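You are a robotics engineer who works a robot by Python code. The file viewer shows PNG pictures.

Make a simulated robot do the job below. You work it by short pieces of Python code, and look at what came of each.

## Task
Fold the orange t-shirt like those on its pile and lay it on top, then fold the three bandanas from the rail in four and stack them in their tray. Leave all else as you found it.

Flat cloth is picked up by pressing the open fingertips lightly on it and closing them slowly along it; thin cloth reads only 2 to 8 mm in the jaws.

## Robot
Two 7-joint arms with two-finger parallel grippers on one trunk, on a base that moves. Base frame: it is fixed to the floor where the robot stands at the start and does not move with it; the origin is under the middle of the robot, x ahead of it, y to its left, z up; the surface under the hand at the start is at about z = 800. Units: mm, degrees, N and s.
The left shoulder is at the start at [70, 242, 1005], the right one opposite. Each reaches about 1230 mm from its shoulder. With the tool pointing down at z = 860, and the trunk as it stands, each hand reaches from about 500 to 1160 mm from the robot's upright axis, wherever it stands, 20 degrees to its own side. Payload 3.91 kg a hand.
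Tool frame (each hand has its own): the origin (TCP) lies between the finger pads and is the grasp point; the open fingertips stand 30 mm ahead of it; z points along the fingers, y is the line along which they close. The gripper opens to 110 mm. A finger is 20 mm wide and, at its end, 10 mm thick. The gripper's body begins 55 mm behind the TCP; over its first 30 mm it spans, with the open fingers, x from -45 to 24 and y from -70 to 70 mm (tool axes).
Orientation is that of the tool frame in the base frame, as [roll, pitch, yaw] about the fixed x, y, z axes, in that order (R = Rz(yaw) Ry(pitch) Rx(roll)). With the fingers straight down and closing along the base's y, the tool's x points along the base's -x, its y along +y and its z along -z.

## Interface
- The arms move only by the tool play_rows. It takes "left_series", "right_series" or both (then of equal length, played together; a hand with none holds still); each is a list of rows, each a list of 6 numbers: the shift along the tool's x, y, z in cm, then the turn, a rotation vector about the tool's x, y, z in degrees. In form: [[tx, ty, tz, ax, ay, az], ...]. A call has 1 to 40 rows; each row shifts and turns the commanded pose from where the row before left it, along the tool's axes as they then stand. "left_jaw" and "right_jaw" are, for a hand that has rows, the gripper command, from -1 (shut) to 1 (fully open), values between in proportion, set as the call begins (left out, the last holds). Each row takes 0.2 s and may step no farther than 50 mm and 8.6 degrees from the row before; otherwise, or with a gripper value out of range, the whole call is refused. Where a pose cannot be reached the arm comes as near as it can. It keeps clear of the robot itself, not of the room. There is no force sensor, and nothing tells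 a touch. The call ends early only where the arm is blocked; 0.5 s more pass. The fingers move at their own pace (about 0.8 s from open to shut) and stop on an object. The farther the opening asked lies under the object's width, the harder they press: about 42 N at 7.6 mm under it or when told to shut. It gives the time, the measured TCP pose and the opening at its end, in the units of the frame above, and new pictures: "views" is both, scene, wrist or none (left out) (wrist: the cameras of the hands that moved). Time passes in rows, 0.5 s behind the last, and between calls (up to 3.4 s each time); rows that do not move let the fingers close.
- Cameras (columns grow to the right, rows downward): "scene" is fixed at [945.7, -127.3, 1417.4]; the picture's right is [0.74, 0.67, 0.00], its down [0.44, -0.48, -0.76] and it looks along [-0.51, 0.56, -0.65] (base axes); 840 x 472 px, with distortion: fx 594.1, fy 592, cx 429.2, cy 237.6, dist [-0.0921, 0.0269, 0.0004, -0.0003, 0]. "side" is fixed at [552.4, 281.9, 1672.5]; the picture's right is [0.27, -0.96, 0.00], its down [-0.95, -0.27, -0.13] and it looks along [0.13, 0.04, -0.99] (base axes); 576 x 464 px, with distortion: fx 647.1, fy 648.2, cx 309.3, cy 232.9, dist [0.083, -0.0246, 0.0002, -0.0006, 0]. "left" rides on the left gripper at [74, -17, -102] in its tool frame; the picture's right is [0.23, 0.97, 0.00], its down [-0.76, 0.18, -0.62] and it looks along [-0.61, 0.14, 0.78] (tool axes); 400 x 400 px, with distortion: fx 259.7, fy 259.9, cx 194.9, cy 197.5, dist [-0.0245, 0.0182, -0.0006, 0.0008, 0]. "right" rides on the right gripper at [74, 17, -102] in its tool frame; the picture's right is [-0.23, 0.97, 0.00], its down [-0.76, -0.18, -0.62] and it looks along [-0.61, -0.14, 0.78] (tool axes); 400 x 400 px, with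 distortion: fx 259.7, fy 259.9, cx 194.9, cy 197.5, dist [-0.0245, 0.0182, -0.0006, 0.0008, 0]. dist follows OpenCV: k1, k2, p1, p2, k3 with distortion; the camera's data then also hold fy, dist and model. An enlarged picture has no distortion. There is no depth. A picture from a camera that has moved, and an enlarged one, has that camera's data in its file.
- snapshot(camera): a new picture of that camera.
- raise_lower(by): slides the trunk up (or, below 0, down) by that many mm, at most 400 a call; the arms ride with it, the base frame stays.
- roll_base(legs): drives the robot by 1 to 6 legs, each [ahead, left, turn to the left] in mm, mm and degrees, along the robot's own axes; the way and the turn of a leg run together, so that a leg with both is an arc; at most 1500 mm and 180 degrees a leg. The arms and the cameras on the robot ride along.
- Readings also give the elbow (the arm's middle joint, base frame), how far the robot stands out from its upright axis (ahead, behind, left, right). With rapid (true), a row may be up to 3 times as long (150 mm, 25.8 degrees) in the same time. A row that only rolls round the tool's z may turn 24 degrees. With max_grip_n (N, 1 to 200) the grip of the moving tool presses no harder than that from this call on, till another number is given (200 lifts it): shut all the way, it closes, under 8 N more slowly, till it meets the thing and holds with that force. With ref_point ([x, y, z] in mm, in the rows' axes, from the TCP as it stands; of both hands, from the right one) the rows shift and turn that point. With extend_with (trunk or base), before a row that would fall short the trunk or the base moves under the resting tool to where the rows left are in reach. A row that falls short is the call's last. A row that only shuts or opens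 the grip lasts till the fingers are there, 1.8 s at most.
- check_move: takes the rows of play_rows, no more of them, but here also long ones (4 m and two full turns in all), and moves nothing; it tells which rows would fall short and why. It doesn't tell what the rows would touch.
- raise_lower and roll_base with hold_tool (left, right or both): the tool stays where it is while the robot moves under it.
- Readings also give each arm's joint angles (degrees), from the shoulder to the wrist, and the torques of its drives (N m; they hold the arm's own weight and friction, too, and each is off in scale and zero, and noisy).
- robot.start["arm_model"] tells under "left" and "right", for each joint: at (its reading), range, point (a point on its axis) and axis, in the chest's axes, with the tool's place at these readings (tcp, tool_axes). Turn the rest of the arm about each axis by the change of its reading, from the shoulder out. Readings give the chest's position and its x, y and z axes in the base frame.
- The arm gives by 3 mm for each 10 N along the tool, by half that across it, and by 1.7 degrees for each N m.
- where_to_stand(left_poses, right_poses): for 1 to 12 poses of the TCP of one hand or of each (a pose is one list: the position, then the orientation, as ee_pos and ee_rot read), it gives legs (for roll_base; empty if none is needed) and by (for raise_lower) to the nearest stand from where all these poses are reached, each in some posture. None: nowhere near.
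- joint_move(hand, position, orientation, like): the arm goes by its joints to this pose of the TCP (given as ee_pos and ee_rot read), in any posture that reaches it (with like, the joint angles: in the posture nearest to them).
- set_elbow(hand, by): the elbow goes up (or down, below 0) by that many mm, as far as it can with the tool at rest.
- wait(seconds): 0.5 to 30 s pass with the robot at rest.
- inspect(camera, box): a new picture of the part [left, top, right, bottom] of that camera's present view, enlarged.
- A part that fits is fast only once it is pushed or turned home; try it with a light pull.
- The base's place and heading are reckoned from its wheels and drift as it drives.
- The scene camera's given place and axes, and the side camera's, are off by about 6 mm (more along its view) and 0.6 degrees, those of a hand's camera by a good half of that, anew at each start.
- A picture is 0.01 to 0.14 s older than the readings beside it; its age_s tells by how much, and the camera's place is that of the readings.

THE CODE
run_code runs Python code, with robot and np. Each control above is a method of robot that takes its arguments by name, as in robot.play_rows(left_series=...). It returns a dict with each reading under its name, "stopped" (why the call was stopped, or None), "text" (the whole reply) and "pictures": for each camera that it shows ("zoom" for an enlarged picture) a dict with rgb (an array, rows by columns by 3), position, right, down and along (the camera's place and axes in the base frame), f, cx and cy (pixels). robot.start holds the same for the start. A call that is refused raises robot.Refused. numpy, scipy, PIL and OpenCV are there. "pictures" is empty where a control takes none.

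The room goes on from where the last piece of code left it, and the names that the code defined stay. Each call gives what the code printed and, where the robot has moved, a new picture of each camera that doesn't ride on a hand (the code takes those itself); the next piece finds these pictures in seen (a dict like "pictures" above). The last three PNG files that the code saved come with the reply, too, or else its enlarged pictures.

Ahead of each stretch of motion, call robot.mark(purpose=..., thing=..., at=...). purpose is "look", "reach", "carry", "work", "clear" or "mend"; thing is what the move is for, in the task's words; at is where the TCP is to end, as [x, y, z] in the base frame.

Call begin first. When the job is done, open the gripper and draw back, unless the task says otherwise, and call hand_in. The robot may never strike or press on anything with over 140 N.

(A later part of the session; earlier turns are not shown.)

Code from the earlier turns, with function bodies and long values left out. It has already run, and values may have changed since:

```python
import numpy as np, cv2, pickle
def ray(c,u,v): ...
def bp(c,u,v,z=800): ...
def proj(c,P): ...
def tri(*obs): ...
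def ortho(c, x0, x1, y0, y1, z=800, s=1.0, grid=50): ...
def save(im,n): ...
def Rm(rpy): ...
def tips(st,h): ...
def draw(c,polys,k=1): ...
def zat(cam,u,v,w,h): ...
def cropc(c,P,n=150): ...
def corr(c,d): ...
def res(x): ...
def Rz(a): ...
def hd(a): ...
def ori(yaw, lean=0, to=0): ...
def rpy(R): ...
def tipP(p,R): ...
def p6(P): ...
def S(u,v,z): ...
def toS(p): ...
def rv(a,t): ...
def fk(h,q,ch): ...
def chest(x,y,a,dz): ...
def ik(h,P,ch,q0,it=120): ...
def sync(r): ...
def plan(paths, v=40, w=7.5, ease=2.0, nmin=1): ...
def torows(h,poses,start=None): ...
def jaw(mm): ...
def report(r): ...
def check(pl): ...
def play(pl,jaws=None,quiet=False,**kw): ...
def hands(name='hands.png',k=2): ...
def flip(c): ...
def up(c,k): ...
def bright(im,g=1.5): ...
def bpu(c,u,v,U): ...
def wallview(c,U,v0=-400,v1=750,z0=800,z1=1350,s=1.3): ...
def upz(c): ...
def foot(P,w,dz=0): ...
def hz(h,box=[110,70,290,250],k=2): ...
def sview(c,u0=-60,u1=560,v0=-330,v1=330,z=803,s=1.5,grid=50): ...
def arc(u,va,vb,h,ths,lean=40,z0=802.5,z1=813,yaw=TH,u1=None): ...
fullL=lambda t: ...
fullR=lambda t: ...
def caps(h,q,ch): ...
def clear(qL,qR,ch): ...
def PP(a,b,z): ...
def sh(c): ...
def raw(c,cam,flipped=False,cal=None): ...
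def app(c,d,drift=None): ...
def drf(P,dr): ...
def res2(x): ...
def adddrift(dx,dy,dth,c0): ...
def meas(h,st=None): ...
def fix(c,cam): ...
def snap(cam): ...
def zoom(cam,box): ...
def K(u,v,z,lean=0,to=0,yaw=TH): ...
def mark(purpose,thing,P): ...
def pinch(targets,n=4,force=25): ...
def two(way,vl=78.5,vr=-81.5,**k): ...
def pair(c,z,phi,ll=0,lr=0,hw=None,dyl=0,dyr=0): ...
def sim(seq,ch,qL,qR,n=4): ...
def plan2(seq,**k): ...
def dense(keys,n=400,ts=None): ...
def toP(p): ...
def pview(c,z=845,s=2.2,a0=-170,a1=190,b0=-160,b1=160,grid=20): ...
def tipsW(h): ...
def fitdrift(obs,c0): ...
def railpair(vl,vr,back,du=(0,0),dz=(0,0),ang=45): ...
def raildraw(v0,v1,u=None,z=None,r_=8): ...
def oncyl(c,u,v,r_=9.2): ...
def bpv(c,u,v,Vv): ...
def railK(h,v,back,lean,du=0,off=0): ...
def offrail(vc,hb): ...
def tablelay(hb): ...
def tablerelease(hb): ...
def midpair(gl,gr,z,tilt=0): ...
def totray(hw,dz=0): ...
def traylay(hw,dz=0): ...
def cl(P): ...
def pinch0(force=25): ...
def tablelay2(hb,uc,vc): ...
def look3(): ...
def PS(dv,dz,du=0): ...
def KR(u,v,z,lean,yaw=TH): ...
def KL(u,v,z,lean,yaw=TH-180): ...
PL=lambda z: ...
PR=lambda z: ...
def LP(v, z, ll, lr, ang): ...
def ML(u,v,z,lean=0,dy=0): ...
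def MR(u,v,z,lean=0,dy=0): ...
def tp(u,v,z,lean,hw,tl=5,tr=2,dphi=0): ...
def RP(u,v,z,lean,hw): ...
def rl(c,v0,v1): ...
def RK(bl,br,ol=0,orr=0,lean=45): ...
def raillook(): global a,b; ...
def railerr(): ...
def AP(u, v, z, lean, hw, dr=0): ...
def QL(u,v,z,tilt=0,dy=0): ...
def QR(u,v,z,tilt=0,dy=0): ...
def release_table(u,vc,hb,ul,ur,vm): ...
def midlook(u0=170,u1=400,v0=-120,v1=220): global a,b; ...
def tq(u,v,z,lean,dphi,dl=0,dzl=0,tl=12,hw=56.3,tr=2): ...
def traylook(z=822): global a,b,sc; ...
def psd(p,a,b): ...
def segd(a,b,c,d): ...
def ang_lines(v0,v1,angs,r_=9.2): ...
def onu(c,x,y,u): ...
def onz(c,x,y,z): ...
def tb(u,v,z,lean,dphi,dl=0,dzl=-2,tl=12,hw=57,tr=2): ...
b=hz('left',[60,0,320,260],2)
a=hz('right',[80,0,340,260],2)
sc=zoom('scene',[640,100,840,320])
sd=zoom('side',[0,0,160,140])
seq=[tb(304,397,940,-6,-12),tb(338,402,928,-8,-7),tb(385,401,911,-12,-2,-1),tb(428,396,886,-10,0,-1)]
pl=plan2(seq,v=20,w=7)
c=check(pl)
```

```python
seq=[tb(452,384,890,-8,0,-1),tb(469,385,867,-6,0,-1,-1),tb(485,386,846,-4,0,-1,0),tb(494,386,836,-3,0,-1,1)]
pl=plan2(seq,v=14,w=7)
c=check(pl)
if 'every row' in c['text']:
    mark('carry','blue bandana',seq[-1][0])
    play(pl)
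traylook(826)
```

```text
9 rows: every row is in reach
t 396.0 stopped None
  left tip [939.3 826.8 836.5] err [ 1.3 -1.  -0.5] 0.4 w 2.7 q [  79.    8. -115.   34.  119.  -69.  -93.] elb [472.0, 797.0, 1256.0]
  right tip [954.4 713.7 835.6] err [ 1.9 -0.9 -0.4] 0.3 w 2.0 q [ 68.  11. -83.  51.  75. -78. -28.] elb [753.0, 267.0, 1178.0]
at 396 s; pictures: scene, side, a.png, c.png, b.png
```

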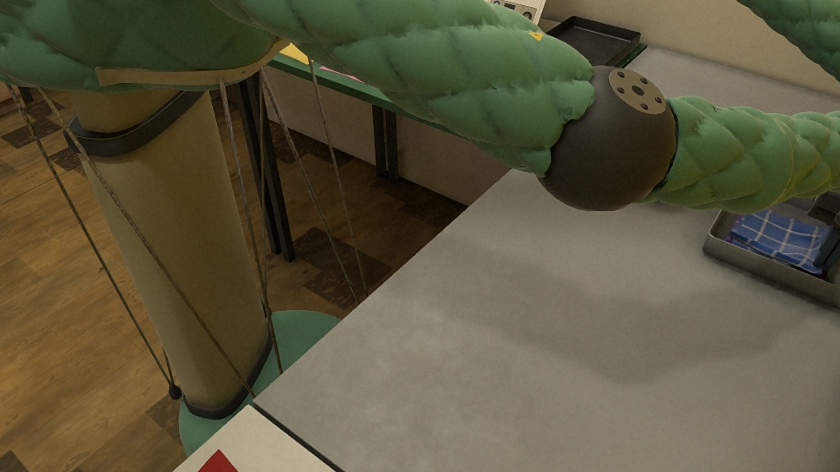

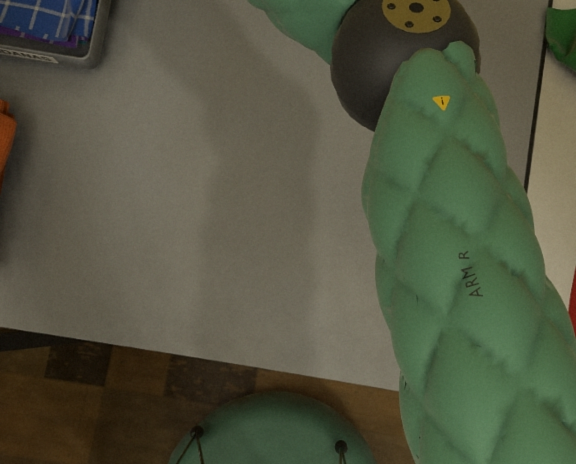

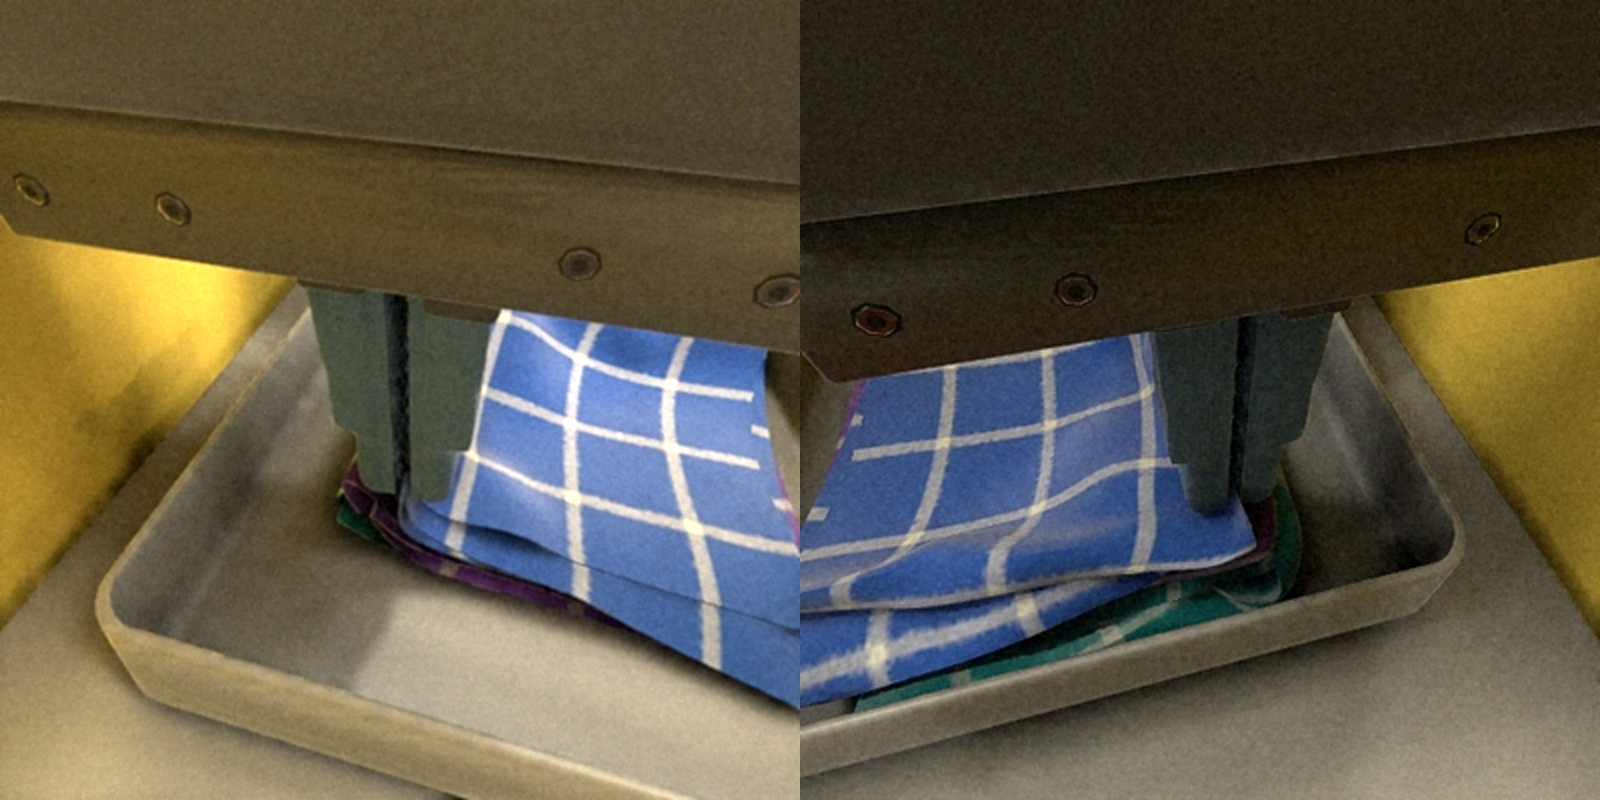

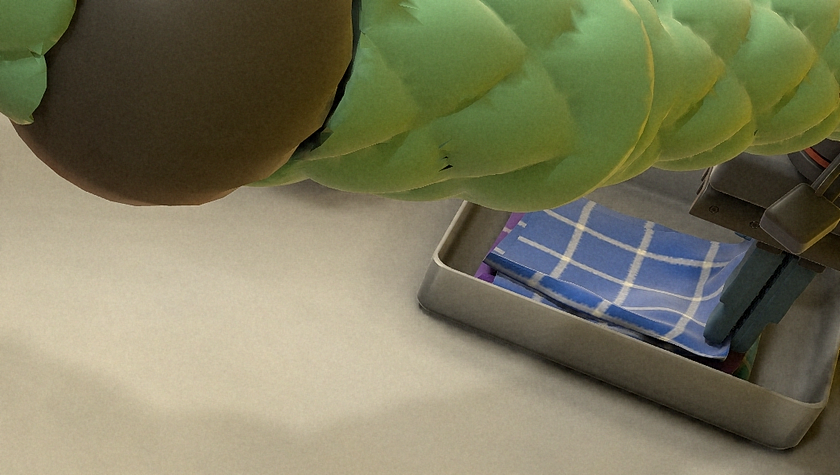

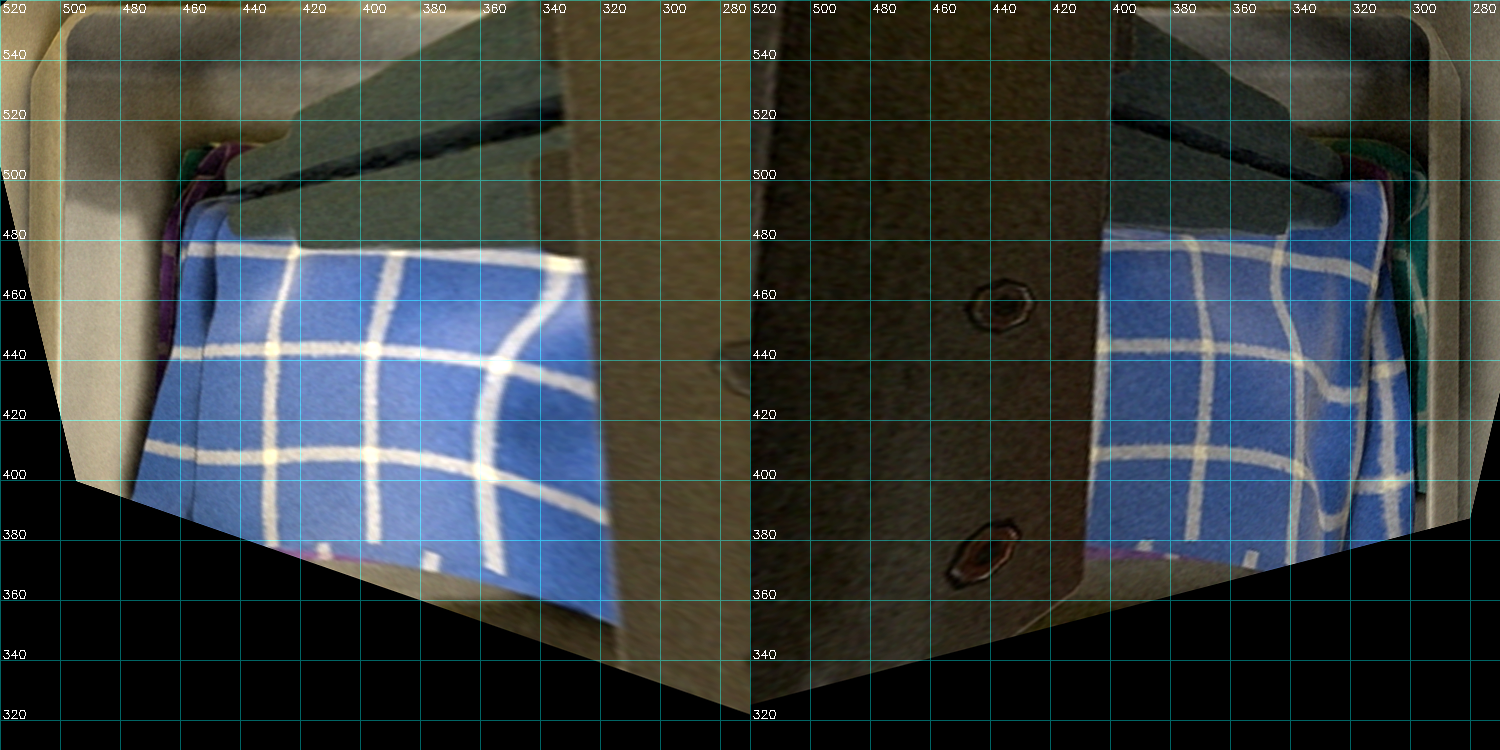

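```python
pre=[tb(495,386,835.5,-3,0,-1,1)]
seq=[tb(506,386,838,4,0,0,1,10),tb(517,386,844,10,0,0,1,8),tb(514,386,876,14,0,0,0,5),tq(470,378,940,20,0,0,0,2,62,1)]
pl=plan2(seq,v=20,w=7)
for h,i in (('left',0),('right',1)): pl[h]=[pre[0][i],pre[0][i]]+pl[h]
c=check(pl)
if 'every row' in c['text']:
    mark('clear','blue bandana',seq[-1][0])
    play(pl,{'left':20,'right':20},max_grip_n=40)
traylook(828)
```

```text
12 rows: every row is in reach
t 399.6 stopped None
  left tip [915.5 821.9 940.5] err [-0.1 -0.2  0.5] 0.3 w 19.9 q [  94.   23. -124.   74.   95.  -42.  -62.] elb [388.0, 906.0, 1394.0]
  right tip [930.8 698.5 939.4] err [ 0.6 -0.6 -0.6] 0.3 w 19.9 q [ 75.  20. -90.  78.  56. -78.  -5.] elb [795.0, 197.0, 1238.0]
at 400 s; pictures: scene, side, a.png, c.png, b.png
```

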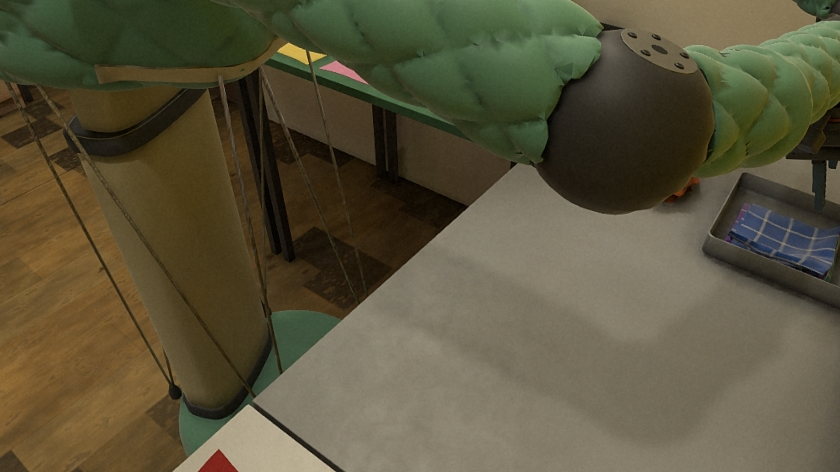

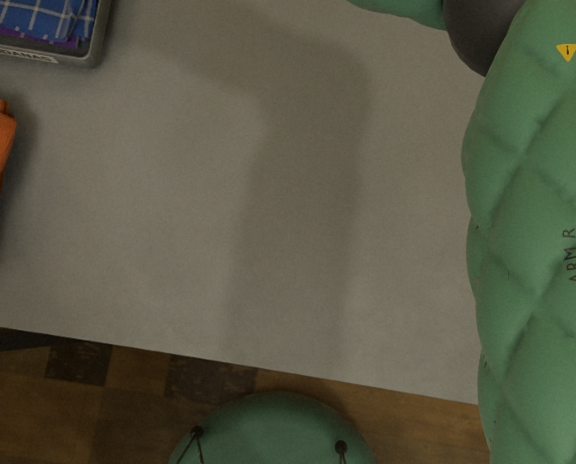

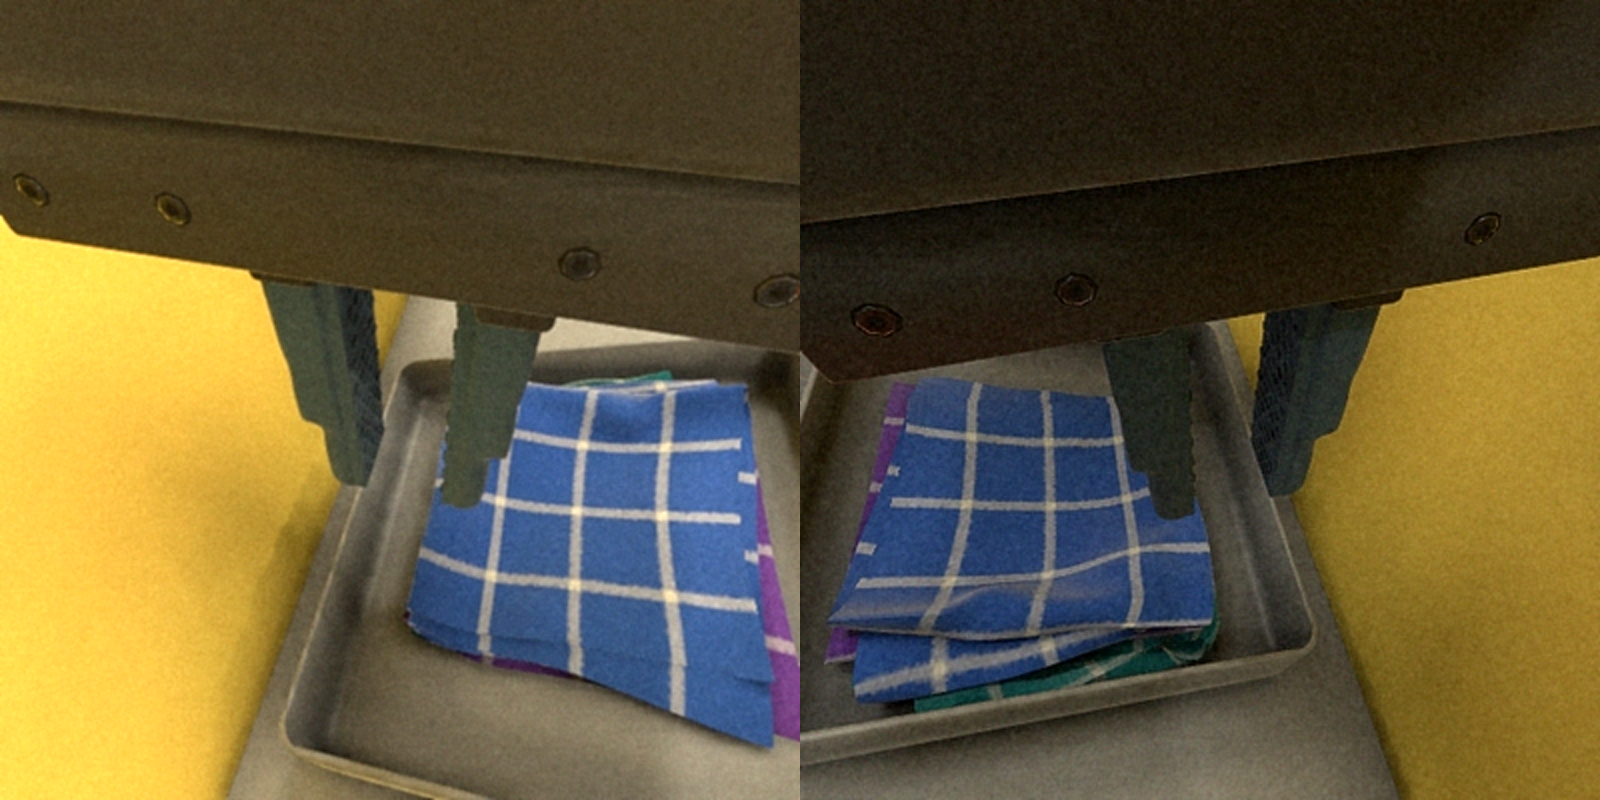

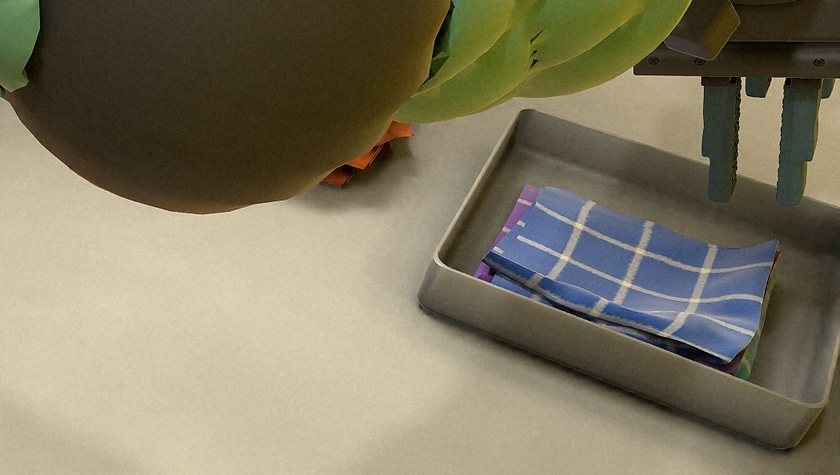

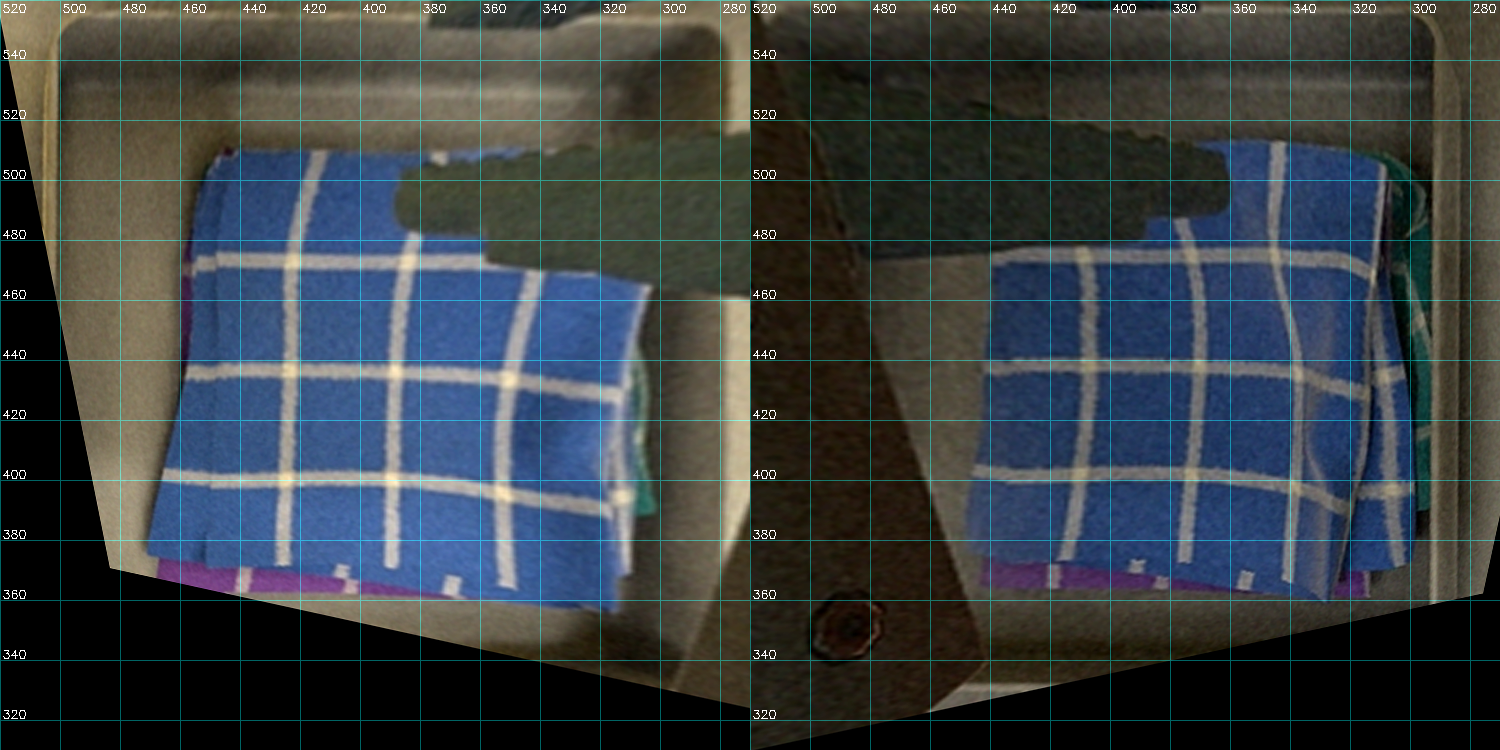

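```python
seq=[RP(370,335,1020,14,95),RP(215,235,1095,0,175)]
pl=plan2(seq,v=38,w=7)
c=check(pl)
if 'every row' in c['text']:
    mark('clear','bandanas',seq[-1][0])
    play(pl,{'left':110,'right':110},max_grip_n=40)
l,rr=hands()
sc=zoom('scene',[520,60,840,320]);save(bright(up(sc,2)['rgb'],1.5),'c.png')
b=hz('left',[0,0,400,260],2);save(bright(b['rgb'],1.7),'a.png')
```

```text
13 rows: every row is in reach
t 403.4 stopped None
  left tip [ 666.3  761.2 1094.5] err [ 0.3 -1.3 -0.5] 0.4 w 110.0 q [ 112.   39. -124.  108.  100.  -66.  -50.] elb [239.0, 974.0, 1517.0]
  right tip [ 708.9  413.1 1094.3] err [ 1.9 -1.5 -0.7] 0.3 w 109.6 q [ 77.  50. -81. 126.  82. -94.   8.] elb [801.0, -72.0, 1291.0]
at 403 s; pictures: scene, side, hands.png, c.png, a.png
```

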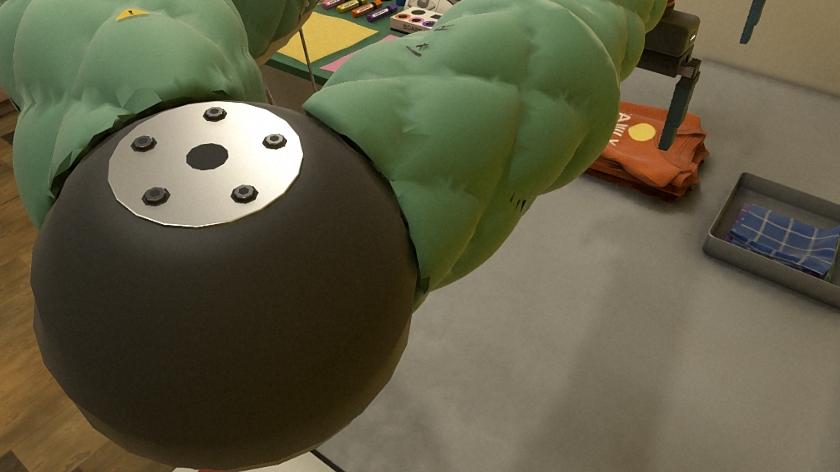

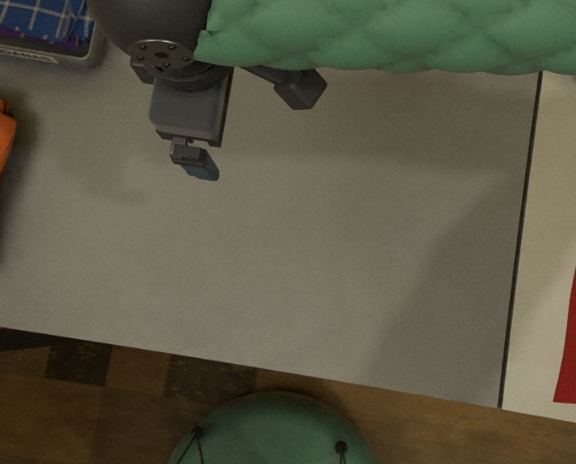

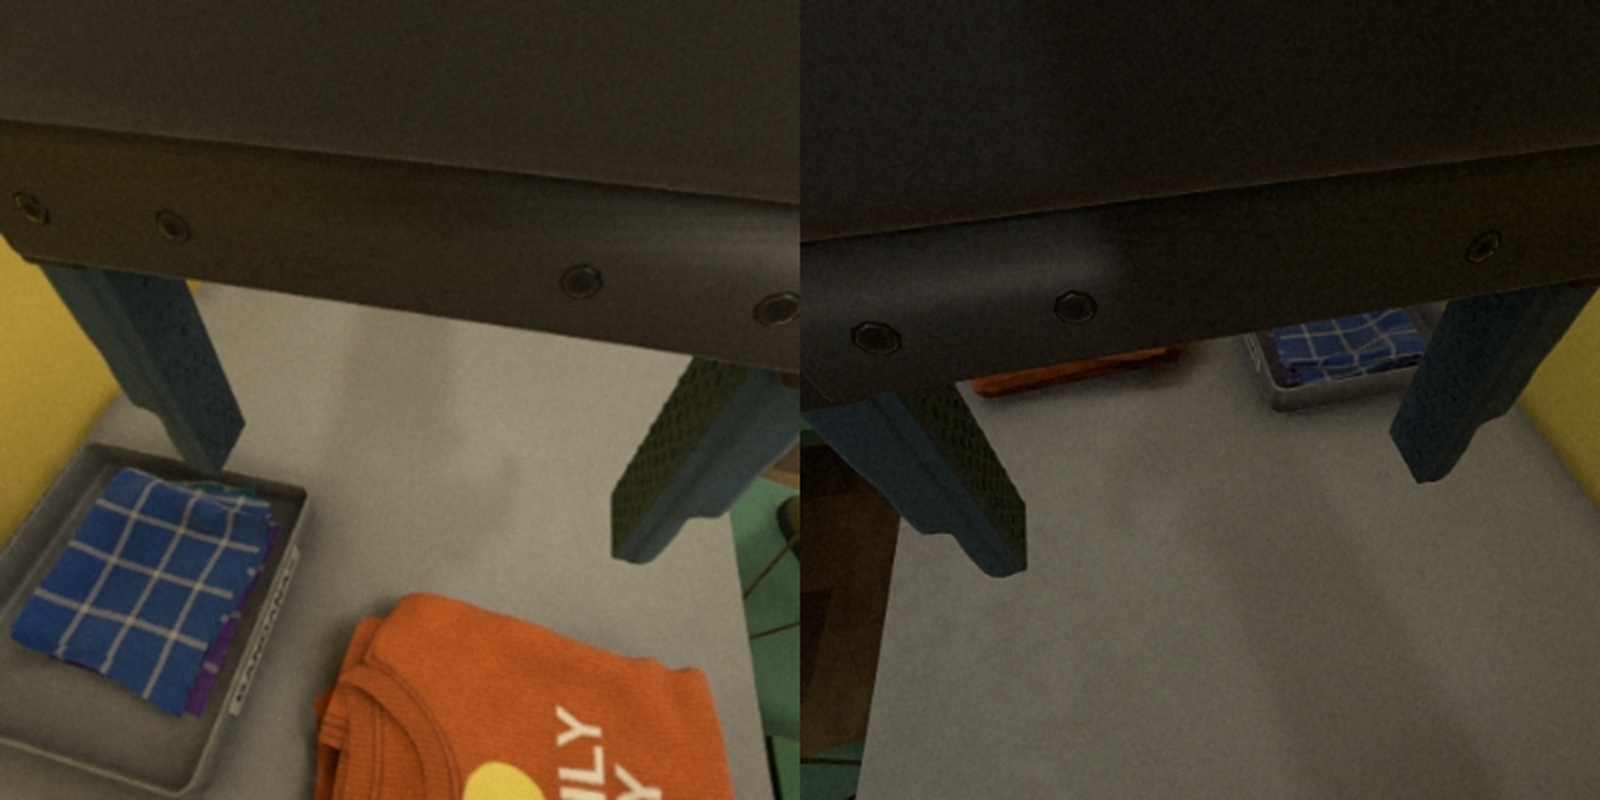

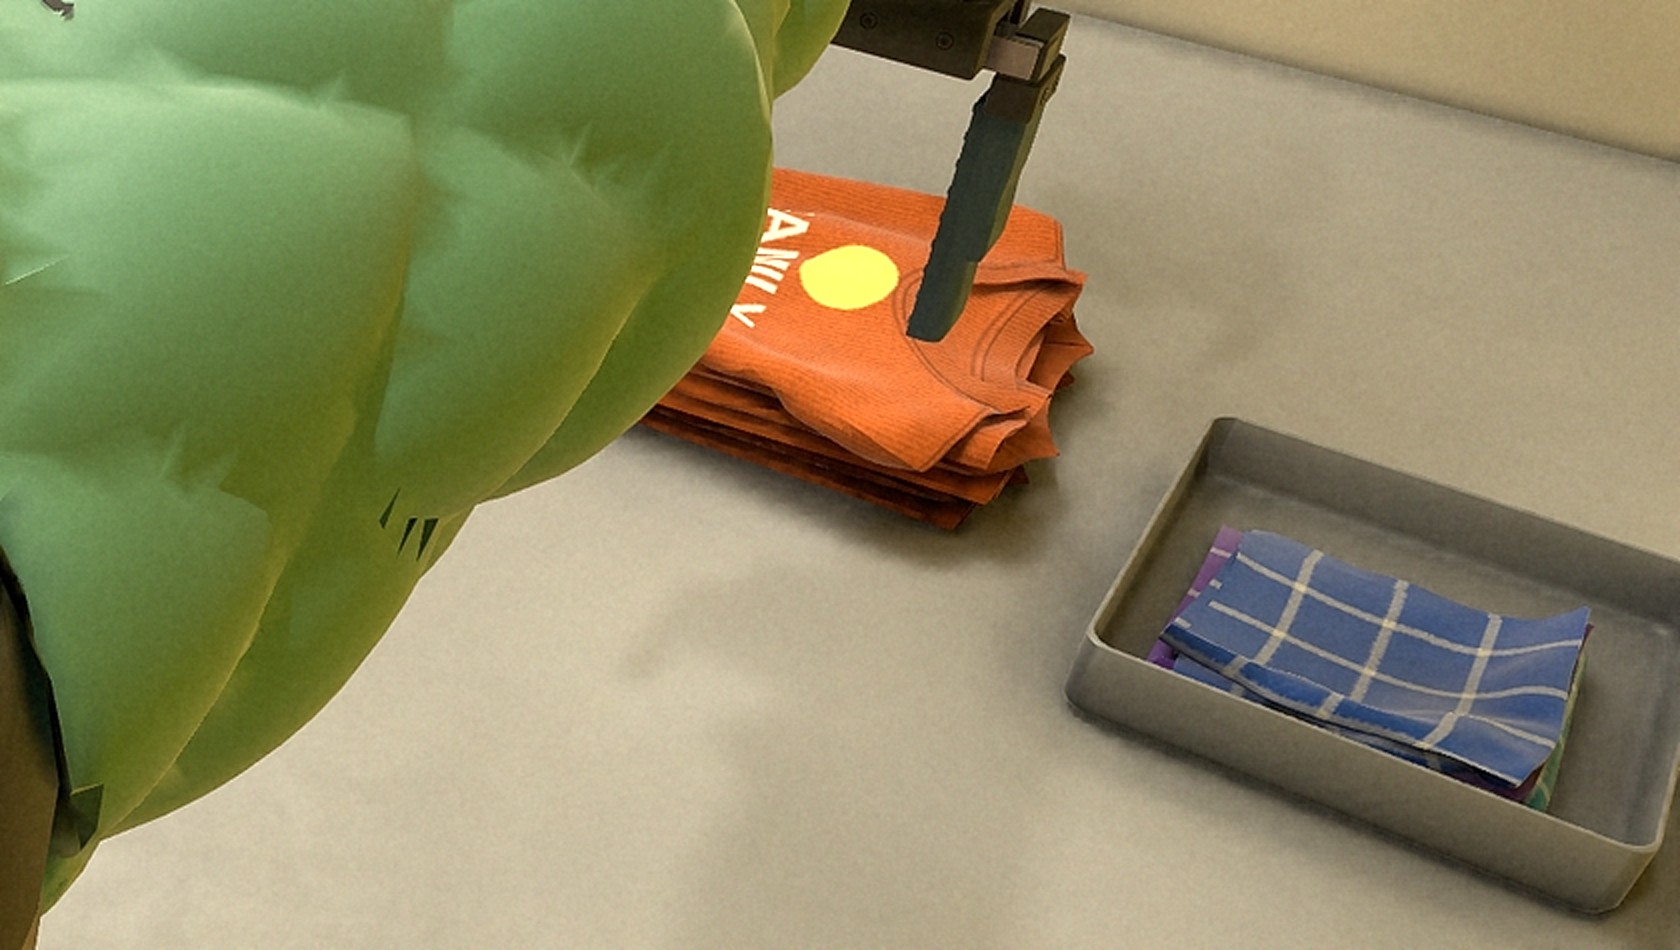

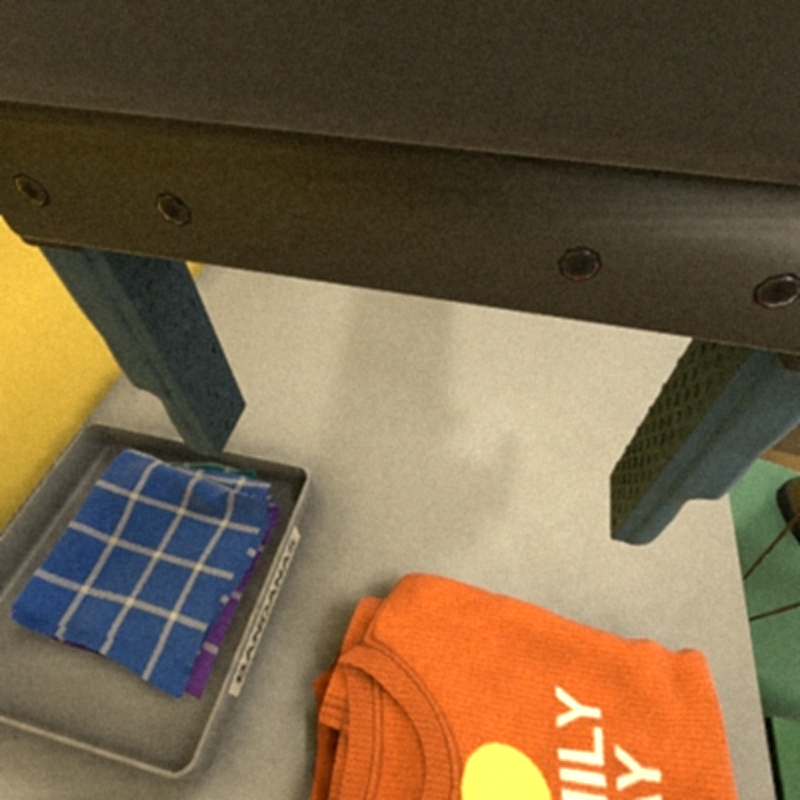

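```python
s0=robot.start['pictures']
n1=robot.snapshot(camera='scene')['pictures']['scene']['rgb'];n2=robot.snapshot(camera='side')['pictures']['side']['rgb']
save(bright(np.vstack([s0['scene']['rgb'],n1]),1.4),'a.png')
save(bright(np.hstack([s0['side']['rgb'],n2]),1.4),'b.png')
```

```text
at 403 s; pictures: a.png, b.png
```

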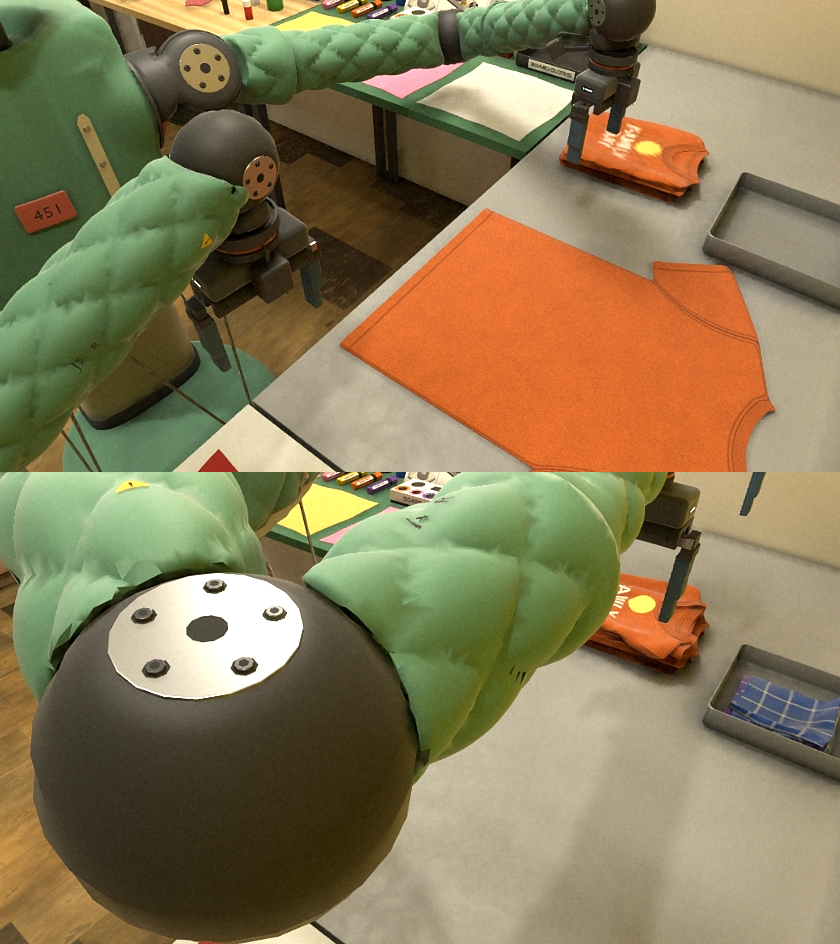

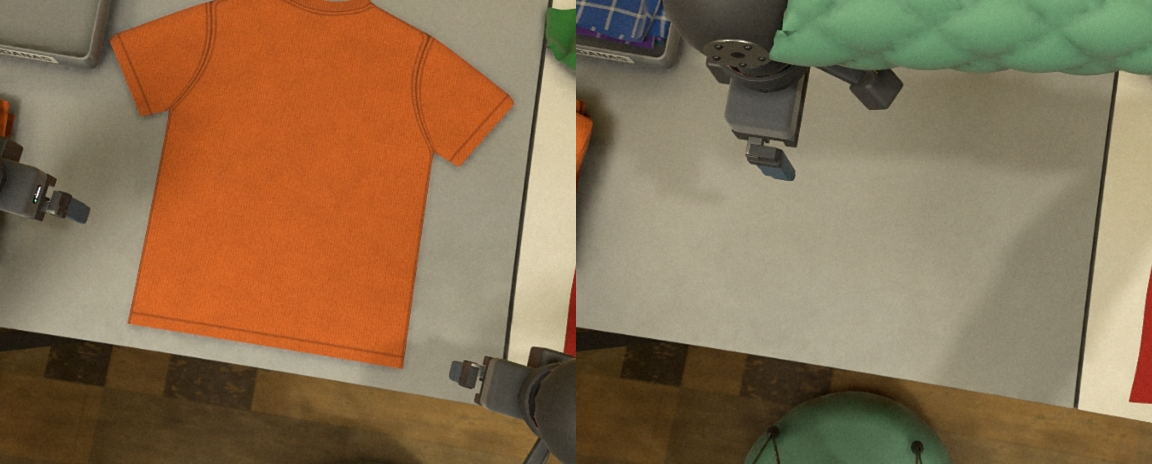

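Request:
hand_in()

```text
Handed in.
```

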